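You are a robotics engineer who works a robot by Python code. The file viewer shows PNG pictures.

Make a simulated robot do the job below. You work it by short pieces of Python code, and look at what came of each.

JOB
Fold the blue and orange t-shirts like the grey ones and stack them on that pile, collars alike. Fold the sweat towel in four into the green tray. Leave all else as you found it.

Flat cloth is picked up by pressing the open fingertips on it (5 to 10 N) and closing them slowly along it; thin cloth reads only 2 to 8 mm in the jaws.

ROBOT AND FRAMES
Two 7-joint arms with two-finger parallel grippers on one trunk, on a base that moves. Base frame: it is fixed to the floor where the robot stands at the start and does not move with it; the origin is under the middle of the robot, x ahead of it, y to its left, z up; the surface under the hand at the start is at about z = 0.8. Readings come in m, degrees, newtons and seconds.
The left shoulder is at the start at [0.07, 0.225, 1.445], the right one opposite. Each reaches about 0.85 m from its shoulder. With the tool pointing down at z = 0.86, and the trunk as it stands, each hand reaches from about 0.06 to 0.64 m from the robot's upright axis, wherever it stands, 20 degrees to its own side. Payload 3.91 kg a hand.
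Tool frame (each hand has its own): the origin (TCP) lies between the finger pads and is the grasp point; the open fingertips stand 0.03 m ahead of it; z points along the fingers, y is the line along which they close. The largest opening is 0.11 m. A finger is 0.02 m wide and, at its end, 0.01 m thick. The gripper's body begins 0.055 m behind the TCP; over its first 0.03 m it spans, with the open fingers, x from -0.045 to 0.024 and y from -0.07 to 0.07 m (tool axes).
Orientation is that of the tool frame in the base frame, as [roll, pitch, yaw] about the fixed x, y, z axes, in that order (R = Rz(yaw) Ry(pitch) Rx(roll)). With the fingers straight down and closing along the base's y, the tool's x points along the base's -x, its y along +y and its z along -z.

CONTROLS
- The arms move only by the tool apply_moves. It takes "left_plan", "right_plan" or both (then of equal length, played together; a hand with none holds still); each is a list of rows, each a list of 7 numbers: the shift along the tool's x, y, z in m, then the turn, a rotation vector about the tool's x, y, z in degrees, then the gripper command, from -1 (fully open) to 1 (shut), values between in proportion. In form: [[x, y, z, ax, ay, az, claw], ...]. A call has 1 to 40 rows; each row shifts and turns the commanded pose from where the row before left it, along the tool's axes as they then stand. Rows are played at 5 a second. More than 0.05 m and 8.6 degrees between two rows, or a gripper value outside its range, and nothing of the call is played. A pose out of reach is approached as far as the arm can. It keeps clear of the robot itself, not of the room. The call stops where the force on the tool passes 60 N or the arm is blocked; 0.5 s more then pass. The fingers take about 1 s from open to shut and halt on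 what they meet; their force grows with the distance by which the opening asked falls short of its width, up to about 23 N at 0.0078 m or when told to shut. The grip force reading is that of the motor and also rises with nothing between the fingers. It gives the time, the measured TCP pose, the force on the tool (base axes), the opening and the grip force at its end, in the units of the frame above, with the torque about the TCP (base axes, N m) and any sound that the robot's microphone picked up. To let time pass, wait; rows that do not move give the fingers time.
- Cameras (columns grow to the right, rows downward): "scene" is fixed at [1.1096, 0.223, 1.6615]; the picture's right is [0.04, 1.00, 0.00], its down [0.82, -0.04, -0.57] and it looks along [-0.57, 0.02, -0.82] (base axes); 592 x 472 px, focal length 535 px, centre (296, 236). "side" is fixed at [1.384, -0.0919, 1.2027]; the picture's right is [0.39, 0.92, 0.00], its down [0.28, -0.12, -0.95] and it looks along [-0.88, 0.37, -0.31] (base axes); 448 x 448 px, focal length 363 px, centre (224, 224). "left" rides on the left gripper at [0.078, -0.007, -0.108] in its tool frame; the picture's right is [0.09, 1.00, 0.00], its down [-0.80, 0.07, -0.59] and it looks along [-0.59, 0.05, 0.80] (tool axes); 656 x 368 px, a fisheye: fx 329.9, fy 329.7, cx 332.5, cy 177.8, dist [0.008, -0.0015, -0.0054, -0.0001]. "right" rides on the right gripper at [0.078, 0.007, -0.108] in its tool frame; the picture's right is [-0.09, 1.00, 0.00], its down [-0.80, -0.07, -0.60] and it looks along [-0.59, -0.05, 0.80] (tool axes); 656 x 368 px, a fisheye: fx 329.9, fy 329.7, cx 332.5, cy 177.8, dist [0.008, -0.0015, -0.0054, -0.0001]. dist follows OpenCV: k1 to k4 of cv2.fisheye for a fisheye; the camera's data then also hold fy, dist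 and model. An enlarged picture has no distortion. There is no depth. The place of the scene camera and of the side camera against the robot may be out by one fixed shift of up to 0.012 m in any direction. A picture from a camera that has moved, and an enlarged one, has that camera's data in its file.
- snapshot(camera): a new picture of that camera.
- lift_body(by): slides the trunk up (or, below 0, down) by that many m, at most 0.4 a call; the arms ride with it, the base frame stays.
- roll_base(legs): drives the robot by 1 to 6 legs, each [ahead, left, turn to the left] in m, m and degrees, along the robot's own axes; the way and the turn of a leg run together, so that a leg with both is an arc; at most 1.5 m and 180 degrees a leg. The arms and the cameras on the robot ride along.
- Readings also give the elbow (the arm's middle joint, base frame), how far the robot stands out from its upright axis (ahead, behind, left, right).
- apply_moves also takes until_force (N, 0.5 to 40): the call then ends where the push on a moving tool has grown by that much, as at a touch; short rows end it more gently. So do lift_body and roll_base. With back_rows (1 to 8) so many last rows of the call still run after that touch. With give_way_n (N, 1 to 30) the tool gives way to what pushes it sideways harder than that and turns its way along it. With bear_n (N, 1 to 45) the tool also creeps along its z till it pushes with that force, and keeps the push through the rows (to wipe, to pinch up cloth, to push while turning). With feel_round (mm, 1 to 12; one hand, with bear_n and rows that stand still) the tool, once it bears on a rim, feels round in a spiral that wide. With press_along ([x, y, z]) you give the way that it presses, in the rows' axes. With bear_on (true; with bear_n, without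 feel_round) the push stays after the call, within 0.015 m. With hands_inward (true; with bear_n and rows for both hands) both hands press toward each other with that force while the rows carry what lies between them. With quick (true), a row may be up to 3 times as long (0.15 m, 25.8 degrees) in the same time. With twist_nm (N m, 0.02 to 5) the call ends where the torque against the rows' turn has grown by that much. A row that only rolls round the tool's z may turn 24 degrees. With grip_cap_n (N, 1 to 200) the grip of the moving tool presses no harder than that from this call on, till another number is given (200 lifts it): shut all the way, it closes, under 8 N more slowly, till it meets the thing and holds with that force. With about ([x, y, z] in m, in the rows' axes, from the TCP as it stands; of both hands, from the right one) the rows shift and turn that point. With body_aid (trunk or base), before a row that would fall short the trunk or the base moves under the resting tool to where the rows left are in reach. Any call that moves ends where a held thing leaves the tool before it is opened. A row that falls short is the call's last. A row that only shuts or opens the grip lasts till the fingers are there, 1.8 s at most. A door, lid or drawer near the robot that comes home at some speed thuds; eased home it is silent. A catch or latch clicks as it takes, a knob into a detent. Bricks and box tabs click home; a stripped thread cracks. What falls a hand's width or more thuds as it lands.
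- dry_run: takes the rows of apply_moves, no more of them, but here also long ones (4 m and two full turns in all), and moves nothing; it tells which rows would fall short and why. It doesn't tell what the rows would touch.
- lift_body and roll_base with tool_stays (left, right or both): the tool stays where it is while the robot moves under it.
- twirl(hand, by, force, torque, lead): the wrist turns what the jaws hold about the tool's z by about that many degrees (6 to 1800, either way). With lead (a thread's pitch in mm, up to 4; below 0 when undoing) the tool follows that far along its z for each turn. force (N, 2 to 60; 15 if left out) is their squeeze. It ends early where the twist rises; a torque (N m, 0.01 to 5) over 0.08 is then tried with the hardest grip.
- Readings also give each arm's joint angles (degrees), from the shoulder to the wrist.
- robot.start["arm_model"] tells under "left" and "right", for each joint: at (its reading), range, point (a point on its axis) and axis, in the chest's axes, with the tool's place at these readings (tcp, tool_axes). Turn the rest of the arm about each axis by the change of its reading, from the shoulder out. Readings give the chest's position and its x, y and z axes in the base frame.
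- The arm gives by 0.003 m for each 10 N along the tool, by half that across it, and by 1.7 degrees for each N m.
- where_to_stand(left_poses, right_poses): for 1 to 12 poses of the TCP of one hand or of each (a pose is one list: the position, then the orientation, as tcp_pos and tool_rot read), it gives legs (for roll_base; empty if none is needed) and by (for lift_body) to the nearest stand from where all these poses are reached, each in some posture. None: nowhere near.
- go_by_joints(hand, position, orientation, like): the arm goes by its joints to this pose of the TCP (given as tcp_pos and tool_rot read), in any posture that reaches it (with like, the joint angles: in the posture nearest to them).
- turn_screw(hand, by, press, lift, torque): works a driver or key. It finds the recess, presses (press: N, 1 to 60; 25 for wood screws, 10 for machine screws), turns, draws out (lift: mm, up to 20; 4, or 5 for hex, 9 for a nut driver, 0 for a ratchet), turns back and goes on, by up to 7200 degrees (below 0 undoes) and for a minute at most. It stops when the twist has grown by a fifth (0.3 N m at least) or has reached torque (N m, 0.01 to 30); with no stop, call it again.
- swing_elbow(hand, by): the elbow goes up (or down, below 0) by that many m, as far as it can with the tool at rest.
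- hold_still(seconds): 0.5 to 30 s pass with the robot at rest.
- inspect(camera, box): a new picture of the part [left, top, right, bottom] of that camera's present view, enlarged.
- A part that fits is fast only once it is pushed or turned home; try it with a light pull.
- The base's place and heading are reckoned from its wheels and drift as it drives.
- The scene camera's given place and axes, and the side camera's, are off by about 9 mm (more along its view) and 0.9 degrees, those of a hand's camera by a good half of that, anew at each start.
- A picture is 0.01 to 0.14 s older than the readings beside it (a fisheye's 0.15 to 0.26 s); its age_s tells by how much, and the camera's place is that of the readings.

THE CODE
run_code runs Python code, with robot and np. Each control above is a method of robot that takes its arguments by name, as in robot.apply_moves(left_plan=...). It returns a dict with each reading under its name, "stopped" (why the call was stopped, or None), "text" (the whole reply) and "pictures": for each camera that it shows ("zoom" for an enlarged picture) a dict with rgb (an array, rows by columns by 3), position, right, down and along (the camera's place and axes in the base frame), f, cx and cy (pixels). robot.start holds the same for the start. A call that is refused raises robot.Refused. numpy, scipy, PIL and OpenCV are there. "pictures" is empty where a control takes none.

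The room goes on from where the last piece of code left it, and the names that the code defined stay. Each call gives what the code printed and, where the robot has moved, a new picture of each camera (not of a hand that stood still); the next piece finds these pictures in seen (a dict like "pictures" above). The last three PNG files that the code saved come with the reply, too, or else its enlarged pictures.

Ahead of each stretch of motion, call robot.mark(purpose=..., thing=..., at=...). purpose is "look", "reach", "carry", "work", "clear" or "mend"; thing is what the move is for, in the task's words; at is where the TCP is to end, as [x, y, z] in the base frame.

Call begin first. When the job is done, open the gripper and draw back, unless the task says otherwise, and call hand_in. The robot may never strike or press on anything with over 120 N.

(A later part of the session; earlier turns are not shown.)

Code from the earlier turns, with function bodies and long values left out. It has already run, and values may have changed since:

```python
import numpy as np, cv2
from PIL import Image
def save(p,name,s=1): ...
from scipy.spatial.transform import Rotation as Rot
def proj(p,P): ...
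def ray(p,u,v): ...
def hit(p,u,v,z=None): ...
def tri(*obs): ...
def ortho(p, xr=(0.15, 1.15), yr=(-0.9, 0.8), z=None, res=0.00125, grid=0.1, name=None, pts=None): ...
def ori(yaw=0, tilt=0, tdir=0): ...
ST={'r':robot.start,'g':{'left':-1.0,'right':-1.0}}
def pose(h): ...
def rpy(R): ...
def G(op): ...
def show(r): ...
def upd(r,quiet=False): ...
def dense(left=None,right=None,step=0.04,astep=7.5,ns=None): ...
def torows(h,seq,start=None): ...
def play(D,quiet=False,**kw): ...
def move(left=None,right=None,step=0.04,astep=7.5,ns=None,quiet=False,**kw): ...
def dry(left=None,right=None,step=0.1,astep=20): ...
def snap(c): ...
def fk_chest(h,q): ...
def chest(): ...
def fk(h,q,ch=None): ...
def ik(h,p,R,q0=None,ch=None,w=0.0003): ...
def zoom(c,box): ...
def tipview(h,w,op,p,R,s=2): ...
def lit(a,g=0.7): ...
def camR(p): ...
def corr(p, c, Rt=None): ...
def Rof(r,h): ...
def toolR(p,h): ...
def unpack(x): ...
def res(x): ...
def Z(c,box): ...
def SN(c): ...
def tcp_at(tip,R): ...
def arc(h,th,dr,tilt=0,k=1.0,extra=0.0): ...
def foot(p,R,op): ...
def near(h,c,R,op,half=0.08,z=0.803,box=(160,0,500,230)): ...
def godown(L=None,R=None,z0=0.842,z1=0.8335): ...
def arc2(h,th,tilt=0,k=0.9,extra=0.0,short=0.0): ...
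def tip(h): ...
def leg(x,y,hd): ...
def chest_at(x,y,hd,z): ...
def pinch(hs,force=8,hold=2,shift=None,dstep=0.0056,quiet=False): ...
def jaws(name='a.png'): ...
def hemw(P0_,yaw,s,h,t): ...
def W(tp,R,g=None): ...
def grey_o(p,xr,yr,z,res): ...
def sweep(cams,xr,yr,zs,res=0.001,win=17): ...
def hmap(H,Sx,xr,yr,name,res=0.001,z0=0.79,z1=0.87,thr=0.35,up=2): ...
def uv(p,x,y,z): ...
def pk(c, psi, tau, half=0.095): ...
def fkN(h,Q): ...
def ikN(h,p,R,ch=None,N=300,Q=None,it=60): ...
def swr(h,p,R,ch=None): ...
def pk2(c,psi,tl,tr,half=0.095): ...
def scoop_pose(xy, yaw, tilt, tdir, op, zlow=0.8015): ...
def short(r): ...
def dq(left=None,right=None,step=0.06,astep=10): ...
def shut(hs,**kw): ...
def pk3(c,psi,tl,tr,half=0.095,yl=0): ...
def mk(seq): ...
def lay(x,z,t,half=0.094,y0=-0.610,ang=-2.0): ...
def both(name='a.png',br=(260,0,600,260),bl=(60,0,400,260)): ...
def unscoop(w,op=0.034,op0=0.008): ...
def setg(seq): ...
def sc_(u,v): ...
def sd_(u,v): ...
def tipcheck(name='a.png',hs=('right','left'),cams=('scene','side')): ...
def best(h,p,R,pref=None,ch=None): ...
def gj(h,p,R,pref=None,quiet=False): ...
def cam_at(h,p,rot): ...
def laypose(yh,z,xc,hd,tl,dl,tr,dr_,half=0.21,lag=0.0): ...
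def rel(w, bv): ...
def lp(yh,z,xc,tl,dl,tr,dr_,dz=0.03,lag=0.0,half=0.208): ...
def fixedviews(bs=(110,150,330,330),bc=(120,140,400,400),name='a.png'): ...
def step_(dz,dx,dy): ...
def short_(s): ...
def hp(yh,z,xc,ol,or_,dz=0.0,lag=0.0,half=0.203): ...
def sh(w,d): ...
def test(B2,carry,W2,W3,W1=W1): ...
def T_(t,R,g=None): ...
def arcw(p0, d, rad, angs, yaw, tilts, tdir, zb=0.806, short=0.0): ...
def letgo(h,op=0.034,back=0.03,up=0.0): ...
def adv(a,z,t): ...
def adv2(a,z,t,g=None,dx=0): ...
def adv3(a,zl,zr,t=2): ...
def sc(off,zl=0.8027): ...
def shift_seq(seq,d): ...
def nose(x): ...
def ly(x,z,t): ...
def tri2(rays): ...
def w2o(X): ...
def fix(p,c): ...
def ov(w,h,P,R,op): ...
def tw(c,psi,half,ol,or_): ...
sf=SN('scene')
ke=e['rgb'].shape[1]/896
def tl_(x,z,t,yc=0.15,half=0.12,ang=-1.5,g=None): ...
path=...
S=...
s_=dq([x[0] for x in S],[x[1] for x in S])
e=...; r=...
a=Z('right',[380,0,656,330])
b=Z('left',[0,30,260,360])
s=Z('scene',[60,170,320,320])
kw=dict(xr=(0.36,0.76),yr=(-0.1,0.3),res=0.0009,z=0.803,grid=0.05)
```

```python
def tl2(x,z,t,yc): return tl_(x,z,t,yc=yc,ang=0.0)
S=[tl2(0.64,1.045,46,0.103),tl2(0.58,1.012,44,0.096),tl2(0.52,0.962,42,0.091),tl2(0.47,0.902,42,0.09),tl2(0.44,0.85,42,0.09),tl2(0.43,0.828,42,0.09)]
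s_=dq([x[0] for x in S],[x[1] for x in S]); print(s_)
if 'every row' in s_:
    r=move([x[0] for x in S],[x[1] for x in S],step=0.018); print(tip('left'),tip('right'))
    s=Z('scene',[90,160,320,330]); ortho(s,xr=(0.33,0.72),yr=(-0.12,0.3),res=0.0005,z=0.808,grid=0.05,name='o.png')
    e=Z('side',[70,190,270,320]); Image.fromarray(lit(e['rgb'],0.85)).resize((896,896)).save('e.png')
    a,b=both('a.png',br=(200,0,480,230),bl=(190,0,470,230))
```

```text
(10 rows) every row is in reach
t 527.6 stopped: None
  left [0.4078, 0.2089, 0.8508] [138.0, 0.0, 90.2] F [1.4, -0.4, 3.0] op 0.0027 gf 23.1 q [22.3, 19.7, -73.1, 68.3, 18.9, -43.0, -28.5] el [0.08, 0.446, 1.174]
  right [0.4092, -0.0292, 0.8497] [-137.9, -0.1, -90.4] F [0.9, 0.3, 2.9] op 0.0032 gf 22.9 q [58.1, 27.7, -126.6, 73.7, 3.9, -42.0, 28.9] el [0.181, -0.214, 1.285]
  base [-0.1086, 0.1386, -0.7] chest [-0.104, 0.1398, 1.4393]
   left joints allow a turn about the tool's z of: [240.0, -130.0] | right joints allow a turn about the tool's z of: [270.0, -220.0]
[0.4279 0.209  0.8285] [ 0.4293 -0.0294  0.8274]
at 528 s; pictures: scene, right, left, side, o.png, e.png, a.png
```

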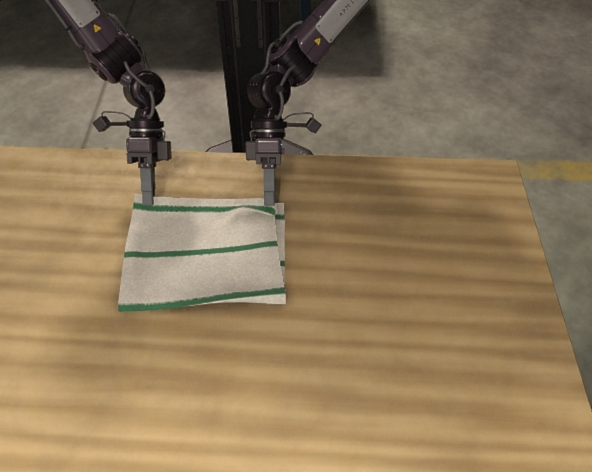

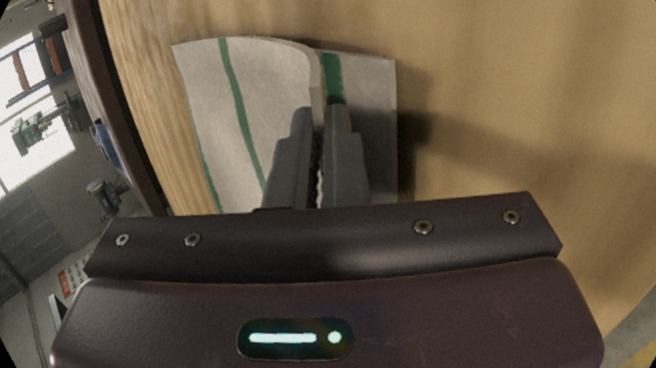

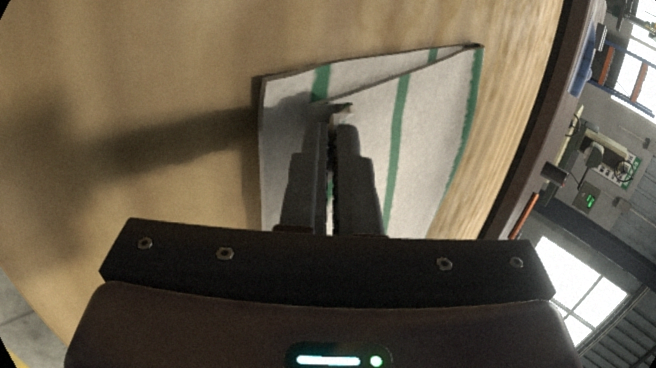

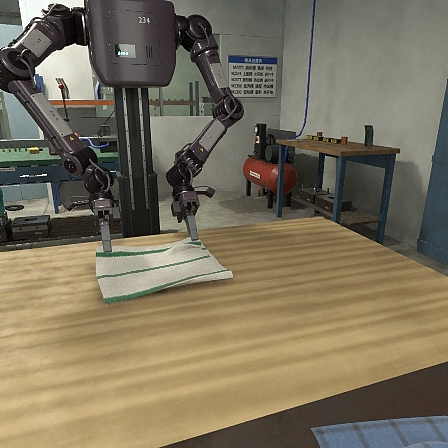

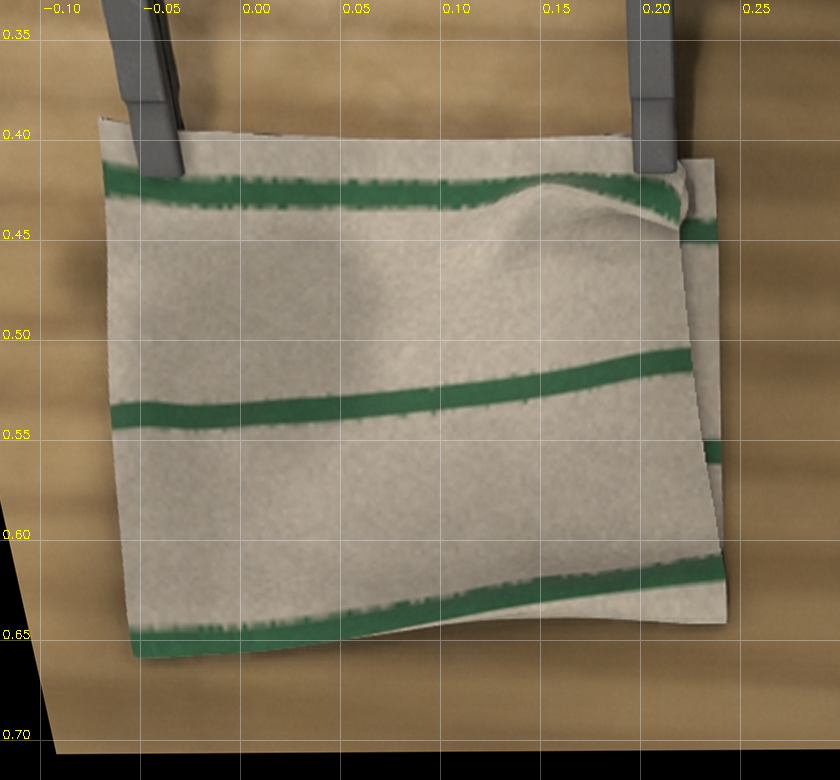

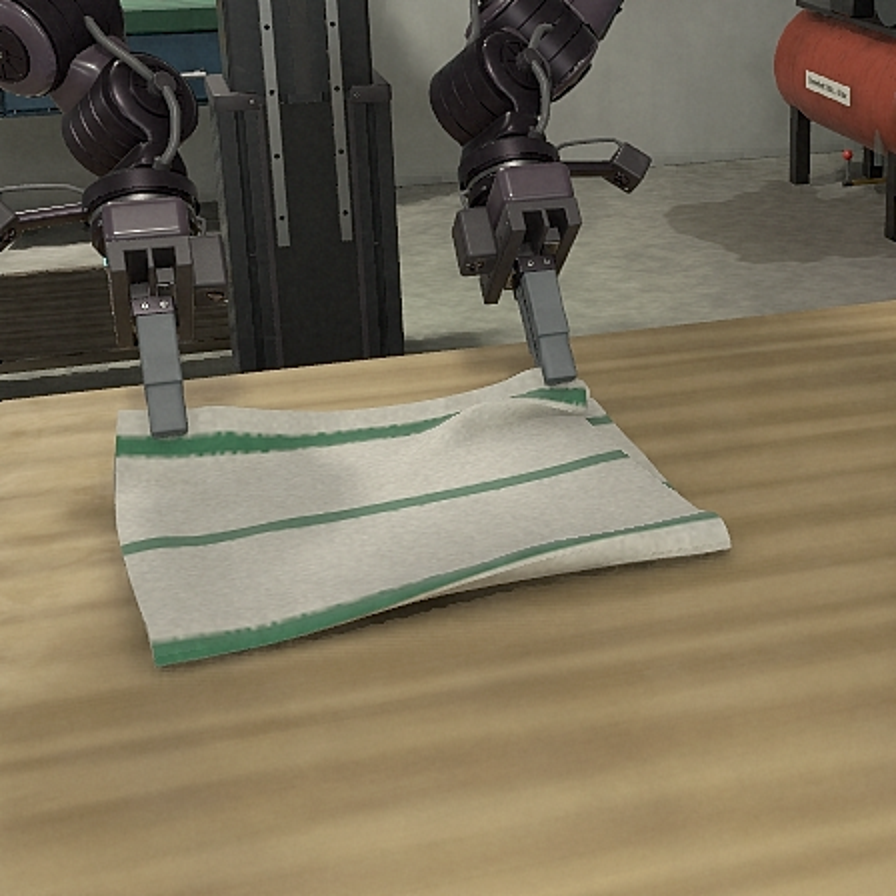

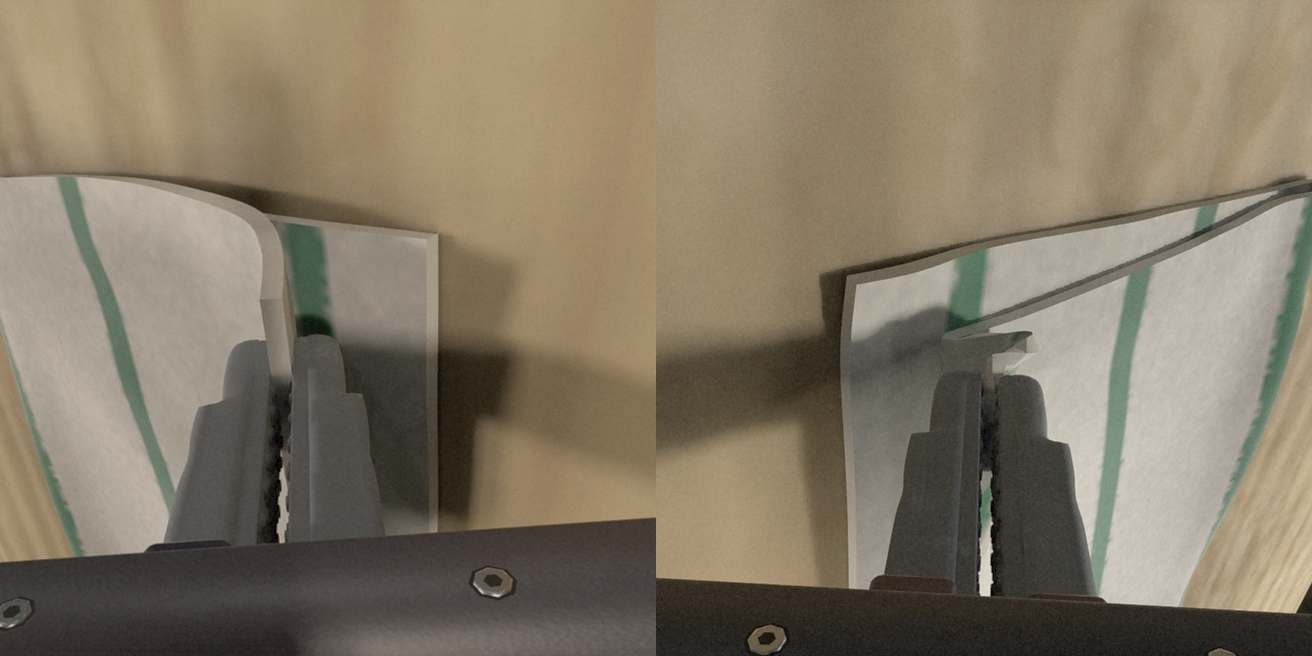

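```python
def tl3(x,z,t,yc,rot,dxl=0,dyl=0,rr=0):
    L_,R_=tl_(x,z,t,yc=yc,ang=0.0); tL_=L_[0]+L_[1][:,2]*0.03+np.array([dxl,dyl,0])
    def tw_(R,a_):
        Rn=R@Rot.from_euler('y',a_,degrees=True).as_matrix()
        return Rn if Rn[1,2]>=R[1,2] else R@Rot.from_euler('y',-a_,degrees=True).as_matrix()
    return T_(tL_,tw_(L_[1],rot))[:2],T_(R_[0]+R_[1][:,2]*0.03,tw_(R_[1],rr))[:2]
for rot,rr in ((38,10),(30,8),(45,15)):
    S=[tl3(0.47,0.90,44,0.092,rot*0.4,rr=rr*0.4),tl3(0.55,0.99,46,0.093,rot*0.8,rr=rr*0.8),tl3(0.66,1.055,48,0.094,rot,rr=rr),tl3(0.55,0.99,46,0.093,rot,rr=rr),tl3(0.47,0.90,44,0.092,rot,rr=rr),tl3(0.43,0.83,42,0.091,rot,rr=rr)]
    print(rot,dq([x[0] for x in S],[x[1] for x in S])[:420])
```

```text
38 (14 rows) left hand would fall short: row 7, 8, 14 (row 7: the arm is stretched; short by 0.045 m and 3.0 degrees; the last pose is in reach with the trunk moved by -0.1 m; with body_aid the robot looks for a place from which the rows are in reach)
30 (14 rows) left hand would fall short: row 7 (row 7: the arm is stretched; short by 0.004 m and 0.0 degrees; another posture of the arm reaches the last pose; with body_aid the robot looks for a place from which the rows are in reach)
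45 (14 rows) left hand would fall short: row 6, 7, 8, 9, 10, 11, 12, 13, 14 (row 6: the arm would meet the robot's body; short by 0.039 m and 3.0 degrees; the last pose is in reach with the trunk moved by -0.15 m; with body_aid the robot looks for a place from which the rows are in reach)
at 528 s; pictures: scene, side
```

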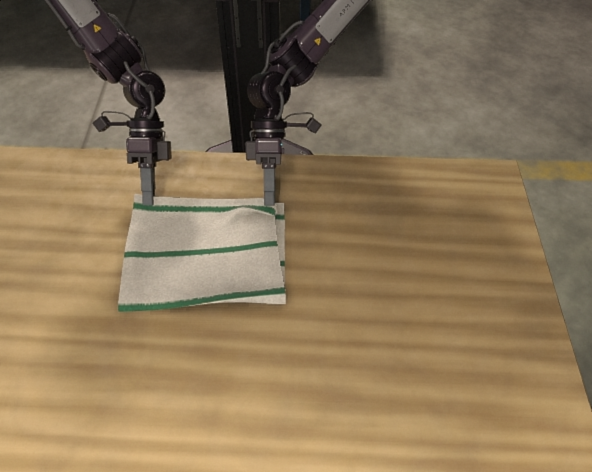

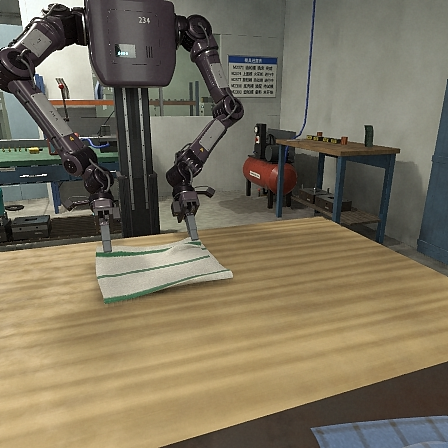

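```python
robot.mark(purpose='mend',thing='sweat towel, square the first fold',at=[0.43,0.2,0.85])
rot=33
S=[tl3(0.47,0.90,44,0.092,rot*0.5),tl3(0.55,0.99,48,0.093,rot*0.9),tl3(0.64,1.052,52,0.094,rot)]
s_=dq([x[0] for x in S],[x[1] for x in S]); print(s_)
if 'every row' in s_:
    r=move([x[0] for x in S],[x[1] for x in S],step=0.02); print(tip('left'),tip('right'))
    e=Z('side',[80,130,300,350]); Image.fromarray(lit(e['rgb'],0.85)).resize((896,896)).save('e.png')
    s=Z('scene',[200,170,320,290]); Image.fromarray(s['rgb']).save('o.png')
```

```text
(6 rows) every row is in reach
t 532.1 stopped: None
  left [0.624, 0.1956, 1.065] [123.3, -19.8, 117.1] F [0.4, 0.5, 2.8] op 0.0027 gf 23.5 q [57.4, -13.7, -73.9, 20.7, 18.7, -66.8, -30.6] el [0.207, 0.271, 1.288]
  right [0.617, -0.0248, 1.0706] [-128.0, 0.0, -89.9] F [-0.2, -0.1, 1.1] op 0.0032 gf 22.7 q [77.8, 28.4, -109.2, 69.3, -18.2, -32.7, 27.1] el [0.221, -0.215, 1.375]
  base [-0.1086, 0.1386, -0.7] chest [-0.1013, 0.1385, 1.4384]
   left joints allow a turn about the tool's z of: [120.0, -20.0] | right joints allow a turn about the tool's z of: [150.0, -160.0]
[0.6438 0.212  1.0495] [ 0.6406 -0.0248  1.0521]
at 533 s; pictures: scene, right, left, side, e.png, o.png
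```

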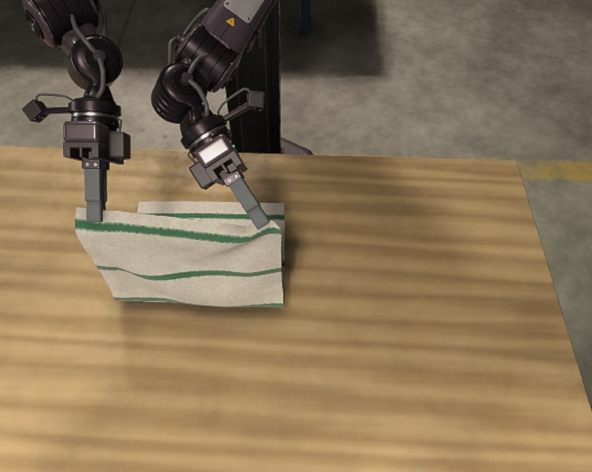

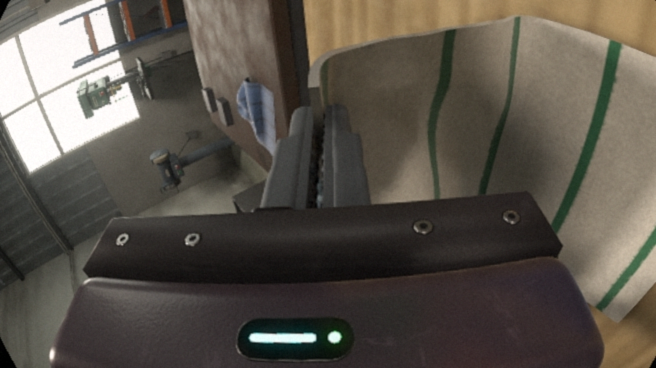

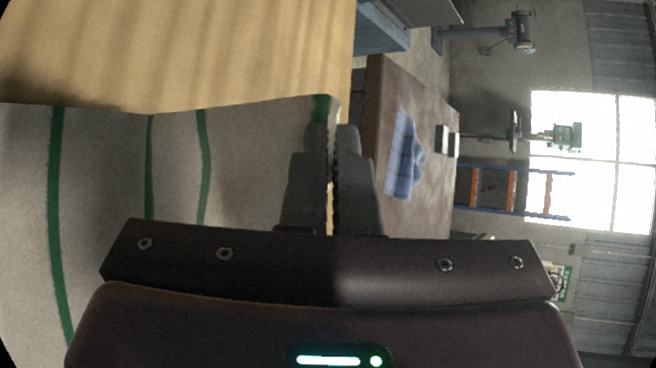

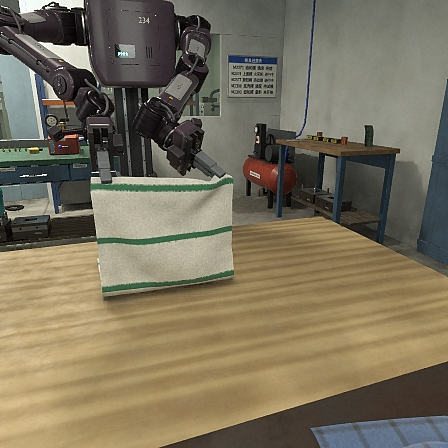

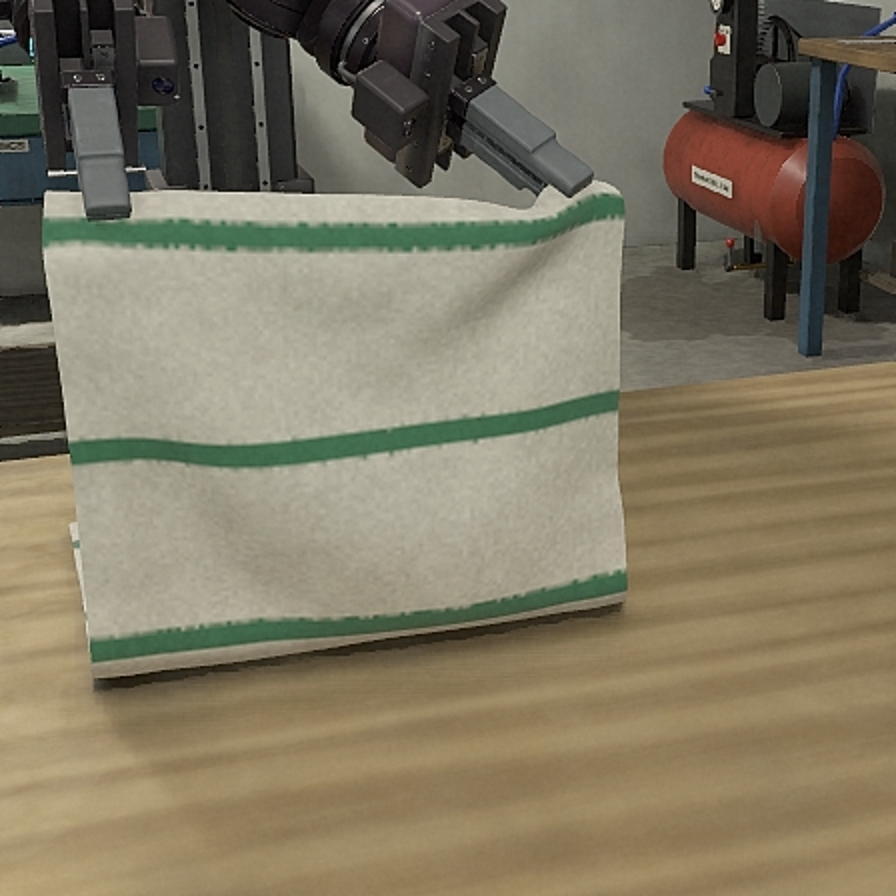

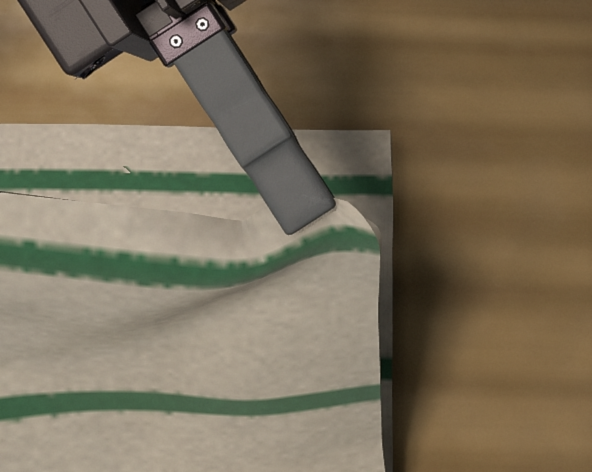

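```python
rot=27
S=[tl3(0.58,1.012,48,0.093,31),tl3(0.52,0.958,45,0.092,rot),tl3(0.475,0.897,43,0.091,rot),tl3(0.45,0.845,42,0.091,rot,dyl=0.003)]
s_=dq([x[0] for x in S],[x[1] for x in S]); print(s_)
if 'every row' in s_:
    r=move([x[0] for x in S],[x[1] for x in S],step=0.018); print(tip('left'),tip('right'))
    s=Z('scene',[90,160,320,330]); ortho(s,xr=(0.33,0.72),yr=(-0.12,0.3),res=0.0005,z=0.808,grid=0.05,name='o.png')
    e=Z('side',[70,190,270,320]); Image.fromarray(lit(e['rgb'],0.85)).resize((896,896)).save('e.png')
    a,b=both('a.png',br=(160,0,480,230),bl=(190,0,510,230))
```

```text
(7 rows) every row is in reach
t 537.3 stopped: None
  left [0.4292, 0.2007, 0.8667] [135.0, -19.5, 108.5] F [0.0, -1.1, 2.7] op 0.0027 gf 22.9 q [32.0, 0.4, -84.6, 44.8, 31.1, -68.1, -29.0] el [0.124, 0.344, 1.187]
  right [0.4296, -0.029, 0.8667] [-138.0, 0.2, -89.9] F [0.6, 2.2, 3.5] op 0.0032 gf 22.6 q [59.6, 28.9, -123.6, 74.1, 1.0, -40.1, 27.7] el [0.183, -0.219, 1.293]
  base [-0.1086, 0.1386, -0.7] chest [-0.1036, 0.1391, 1.4399]
   left joints allow a turn about the tool's z of: [250.0, -50.0] | right joints allow a turn about the tool's z of: [270.0, -220.0]
[0.4471 0.2141 0.8467] [ 0.4497 -0.0289  0.8444]
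at 537 s; pictures: scene, right, left, side, o.png, e.png, a.png
```

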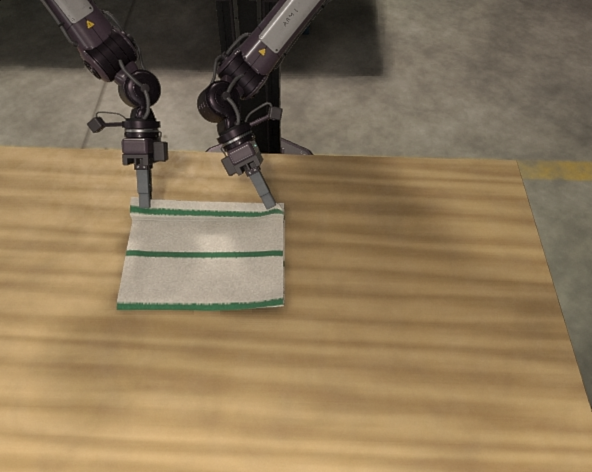

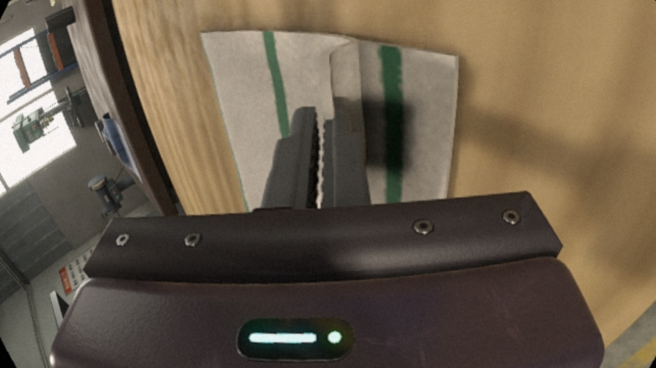

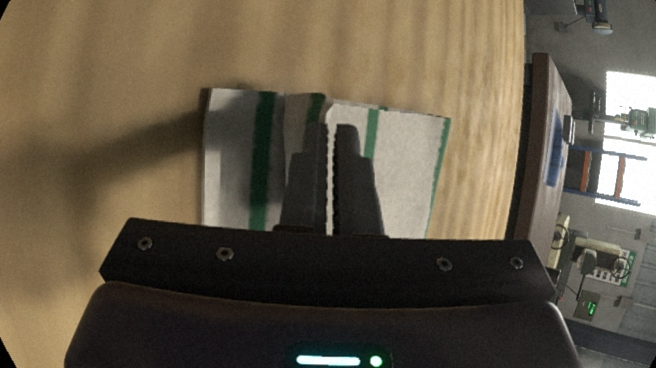

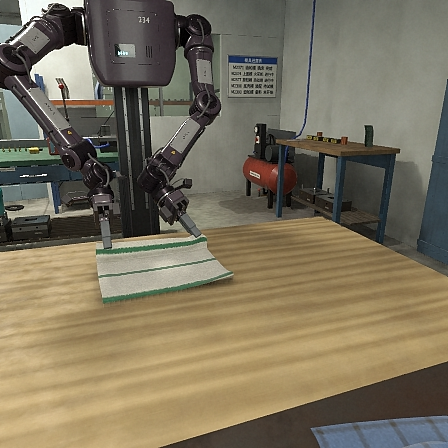

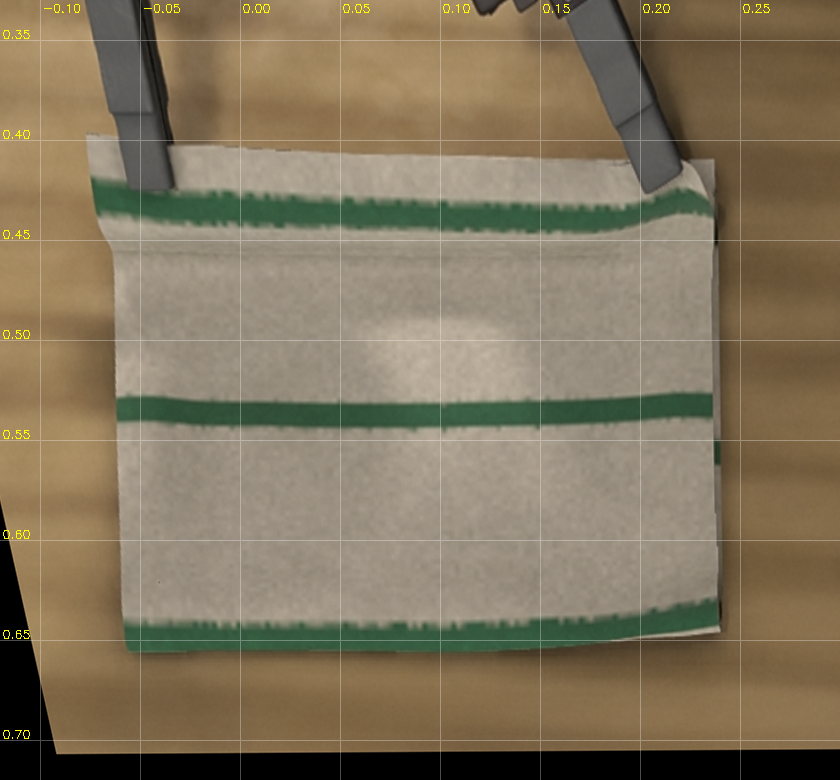

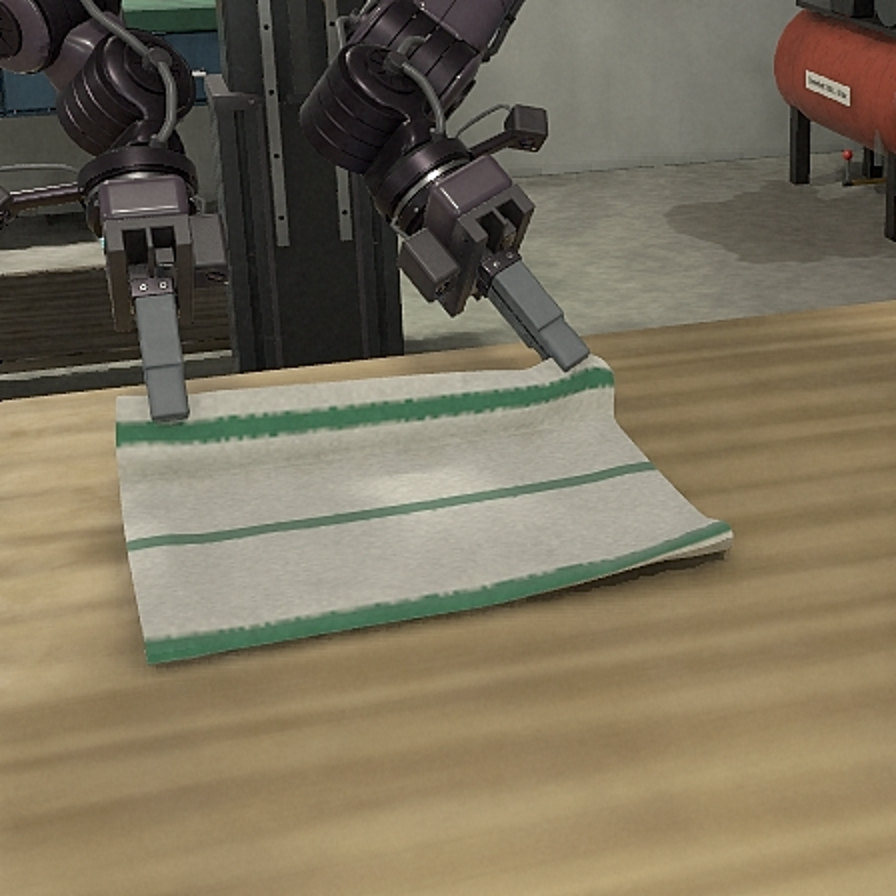

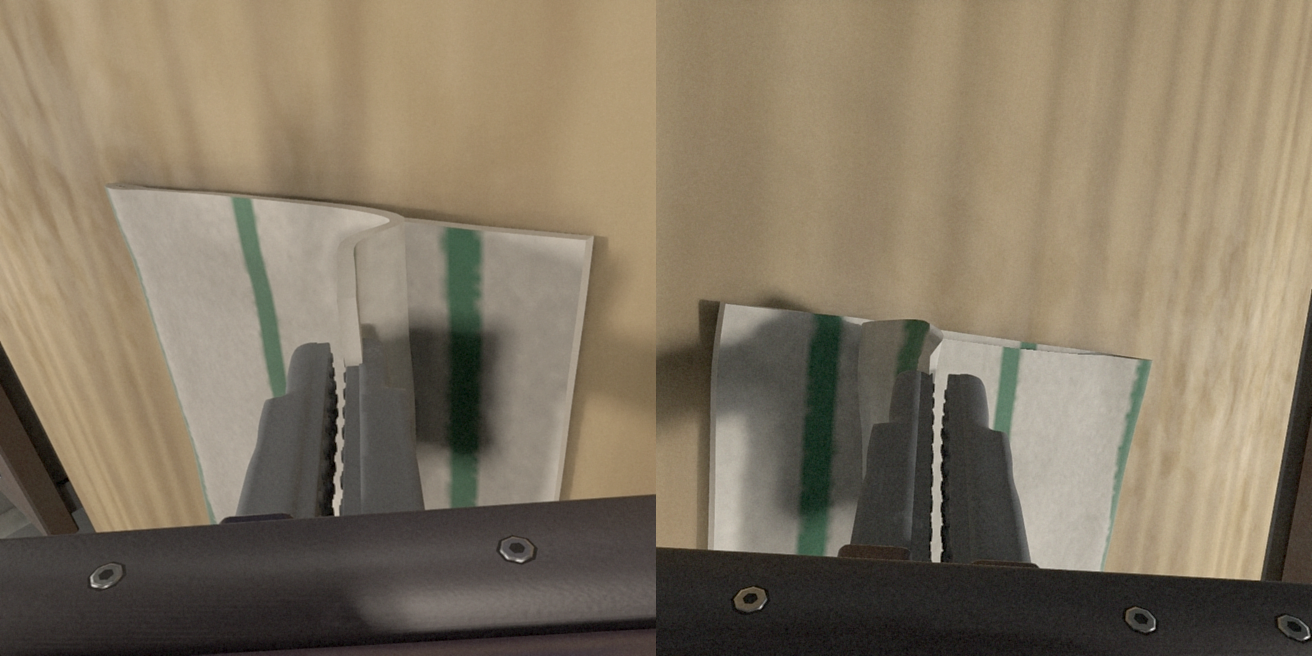

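```python
w=tl3(0.428,0.820,40,0.091,20,dxl=-0.003,dyl=0.003)
r=move([w[0]],[w[1]],step=0.012,quiet=True); print(r['stopped'],ST['r']['left_contact_force'],ST['r']['right_contact_force'])
robot.mark(purpose='clear',thing='sweat towel',at=[0.40,0.0,0.92])
UL=unscoop(w[0],op=0.026,op0=0.003); UR=unscoop(w[1],op=0.026,op0=0.003)
s_=dq(UL,UR); print(s_)
if 'every row' in s_:
    r=move(UL,UR,step=[0.02,0.01,0.01,0.014,0.025],ns=[2,1,1,0,0]); print(tip('left'),tip('right'))
    s=Z('scene',[90,160,320,330]); ortho(s,xr=(0.33,0.72),yr=(-0.12,0.3),res=0.0005,z=0.808,grid=0.05,name='o.png')
    e=Z('side',[70,190,270,320]); Image.fromarray(lit(e['rgb'],0.85)).resize((896,896)).save('e.png')
    a,b=both('a.png',br=(160,0,480,230),bl=(190,0,510,230))
```

```text
None [-0.2, -1.0, 3.0] [0.8, 2.8, 3.4]
(5 rows) every row is in reach
t 541.0 stopped: None
  left [0.3527, 0.1697, 0.9079] [138.1, -15.1, 103.0] F [0.2, 0.3, 1.4] op 0.0256 gf 0.0 q [32.1, 11.1, -94.7, 72.6, 42.5, -79.9, -34.0] el [0.122, 0.401, 1.186]
  right [0.3454, -0.0303, 0.9086] [-140.0, 0.0, -89.8] F [0.8, 0.8, 1.2] op 0.026 gf 0.0 q [60.6, 41.1, -124.0, 97.2, 5.6, -51.6, 19.8] el [0.156, -0.273, 1.313]
  base [-0.1086, 0.1386, -0.7] chest [-0.1047, 0.1389, 1.4391]
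   left joints allow a turn about the tool's z of: [280.0, -150.0] | right joints allow a turn about the tool's z of: [270.0, -220.0]
[0.3709 0.1799 0.8863] [ 0.3647 -0.0302  0.8856]
at 541 s; pictures: scene, right, left, side, o.png, e.png, a.png
```

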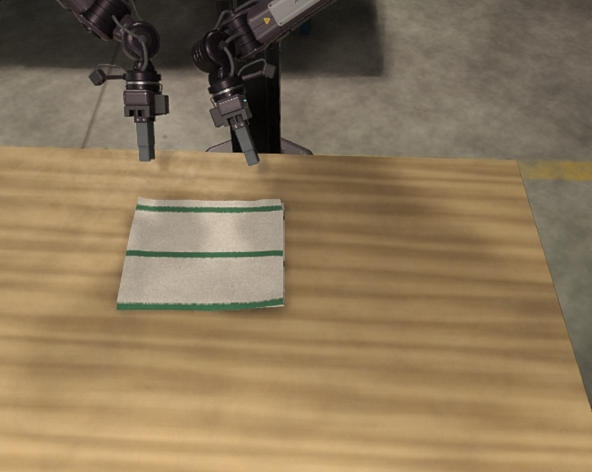

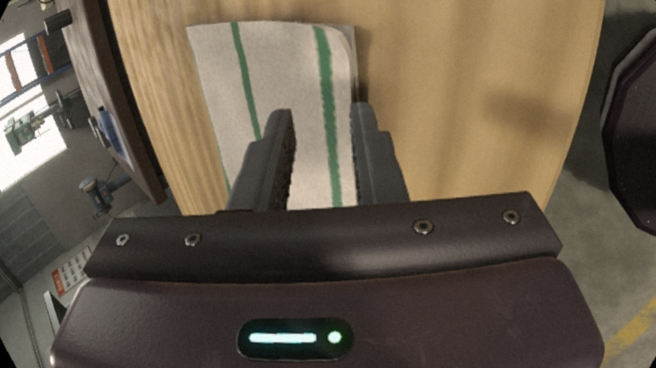

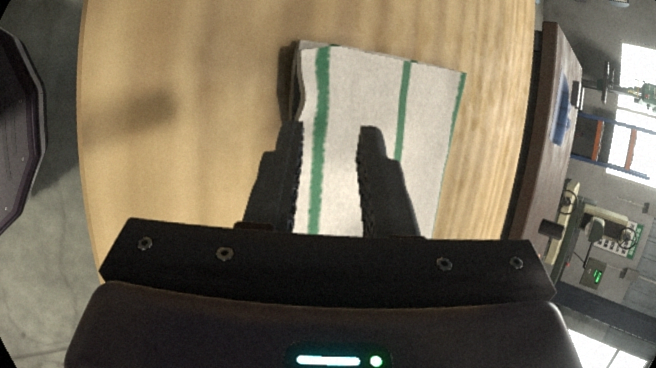

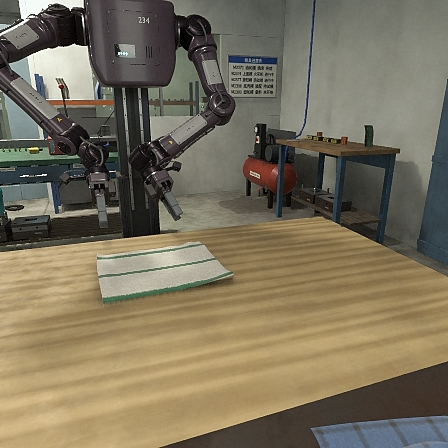

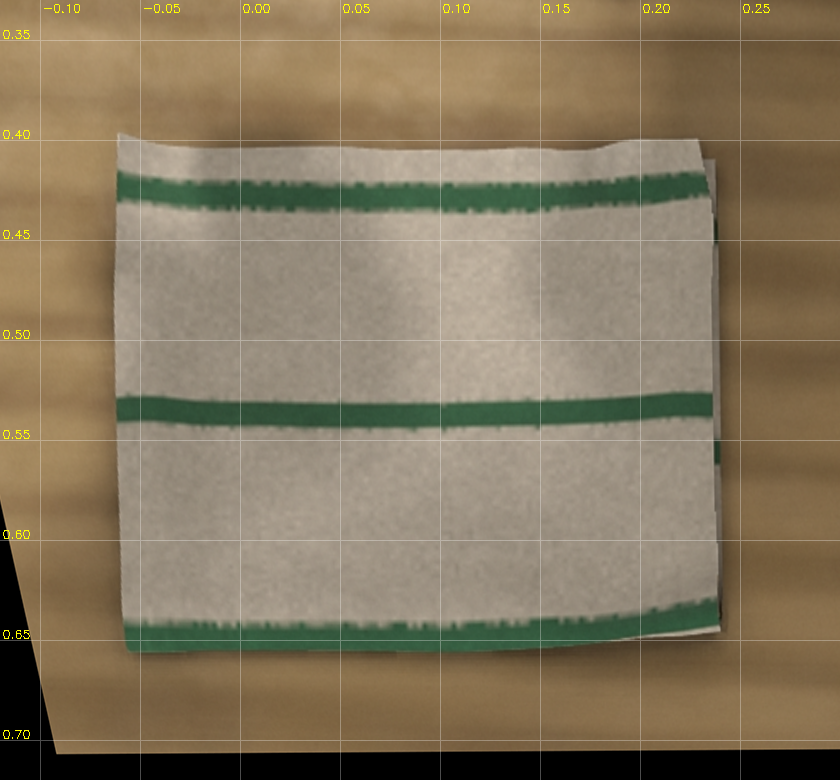

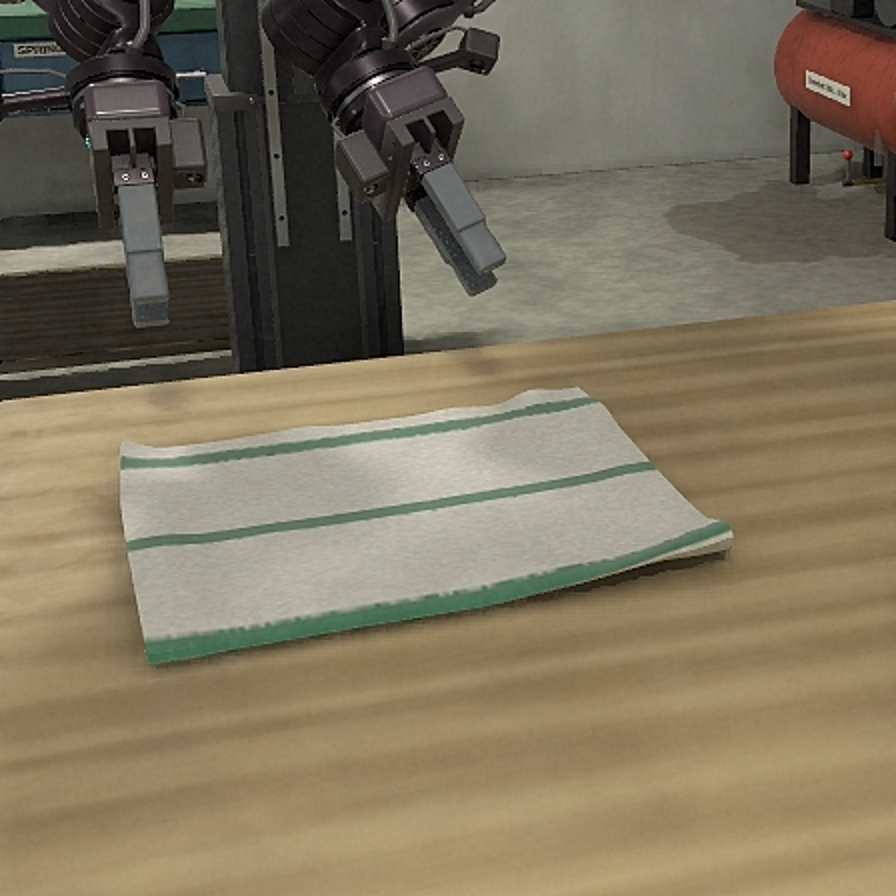

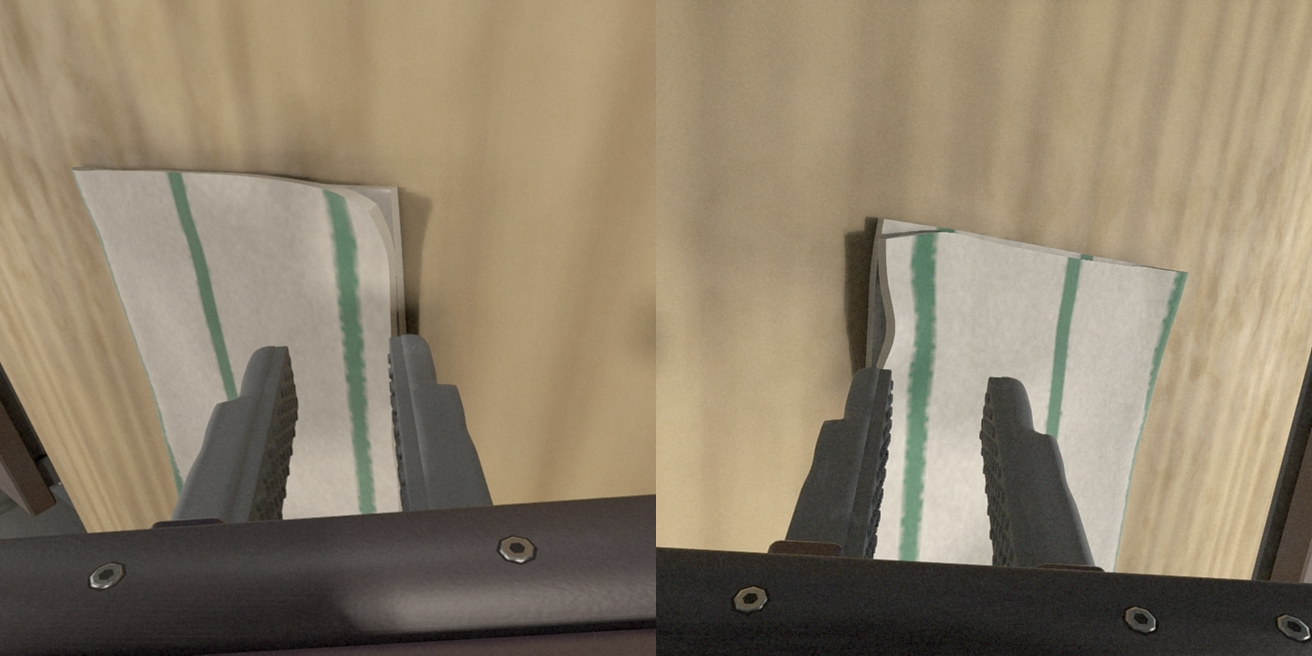

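```python
PL=np.array([0.622,0.204]); PR=np.array([0.433,0.202]); Rl=ori(-180); Rr=ori(0)
def pk4(c,psi,tl,tr,half=0.0945):
    D=Rot.from_euler('z',psi,degrees=True).as_matrix(); u=D@np.array([1,0,0])
    Rl=ori(-180+psi,*tl); Rr=ori(psi,*tr)
    return T_(np.array(c)+u*half,Rl)[:2],T_(np.array(c)-u*half,Rr)[:2]
lift=[((0.528,0.172,0.85),0,(0,0),(0,0)),((0.53,0.15,0.91),0,(5,-30),(5,-10)),((0.545,0.11,1.0),6,(14,-25),(20,-10)),((0.59,0.09,1.08),24,(25,-30),(33,-10)),((0.64,0.08,1.14),46,(34,-30),(40,-18)),((0.675,0.06,1.19),66,(40,-24),(40,-24))]
LF=[pk4(*x) for x in lift]
for bv in ((0.12,0.30,-22),(0.12,0.27,-24),(0.14,0.30,-24)):
    LS=[((*PL,0.89),Rl),((*PL,0.836),Rl)]+[x[0] for x in LF]; RS=[((*PR,0.89),Rr),((*PR,0.836),Rr)]+[x[1] for x in LF]
    f=lambda S:[rel((np.array(w[0]),w[1]),bv) for w in S]
    print(bv,dq(f(LS),f(RS))[:520])
```

```text
(0.12, 0.3, -22) (24 rows) every row is in reach
(0.12, 0.27, -24) (24 rows) every row is in reach
(0.14, 0.3, -24) (24 rows) every row is in reach
at 541 s; pictures: scene, side
```

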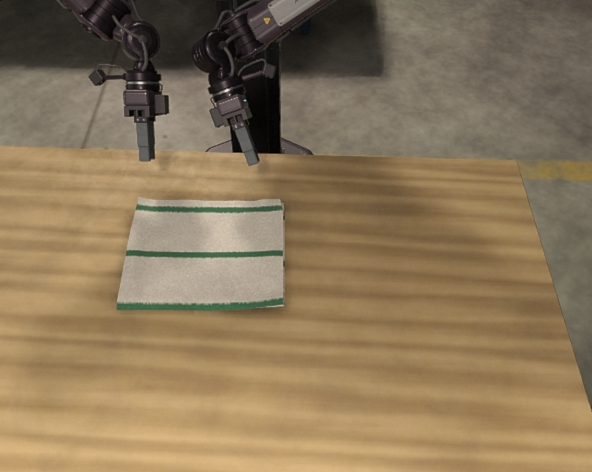

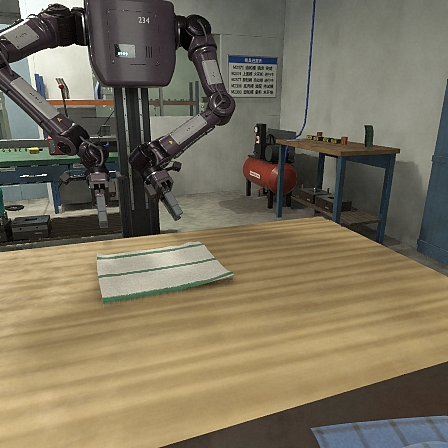

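```python
robot.mark(purpose='reach',thing='sweat towel side edge',at=[0.622,0.204,0.836])
r=upd(robot.roll_base(legs=[leg(0.12,0.29,-23)]),True); print(r['stopped'],ST['r']['robot x, y, heading'],tip('left'),tip('right'))
LS=[((*PL,0.88),Rl,G(0.046))]; RS=[((*PR,0.88),Rr,G(0.046))]
s_=dq(LS+[((*PL,0.836),Rl)]+[x[0] for x in LF],RS+[((*PR,0.836),Rr)]+[x[1] for x in LF]); print(s_)
if 'every row' in s_:
    r=move(LS,RS,step=0.035,astep=8)
    ia=near('right',(*PR,0.8),Rr,0.046,z=0.808); ib=near('left',(*PL,0.8),Rl,0.046,z=0.808)
    Image.fromarray(lit(np.hstack([ia,ib]))).save('a.png')
```

```text
None [0.1214, 0.2904, -23.3] [0.5819 0.1427 0.8858] [ 0.4971 -0.0483  0.8856]
(24 rows) every row is in reach
t 547.2 stopped: None
  left [0.6225, 0.2048, 0.8803] [-179.9, 0.0, 0.1] F [-0.5, -0.2, 1.6] op 0.0458 gf 0.1 q [23.6, 8.7, -25.4, 59.6, -56.0, -69.2, -81.7] el [0.415, 0.449, 1.174]
  right [0.4333, 0.2019, 0.8797] [-179.7, 0.2, 179.7] F [1.1, 0.9, 0.4] op 0.047 gf 0.0 q [7.2, 4.1, -47.8, 80.4, -44.0, -79.0, 68.1] el [0.143, 0.028, 1.143]
  base [0.1214, 0.2904, -23.3] chest [0.1273, 0.2876, 1.4392]
   left joints allow a turn about the tool's z of: [170.0, -180.0] | right joints allow a turn about the tool's z of: [190.0, -340.0]
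at 547 s; pictures: scene, right, left, side, a.png
```

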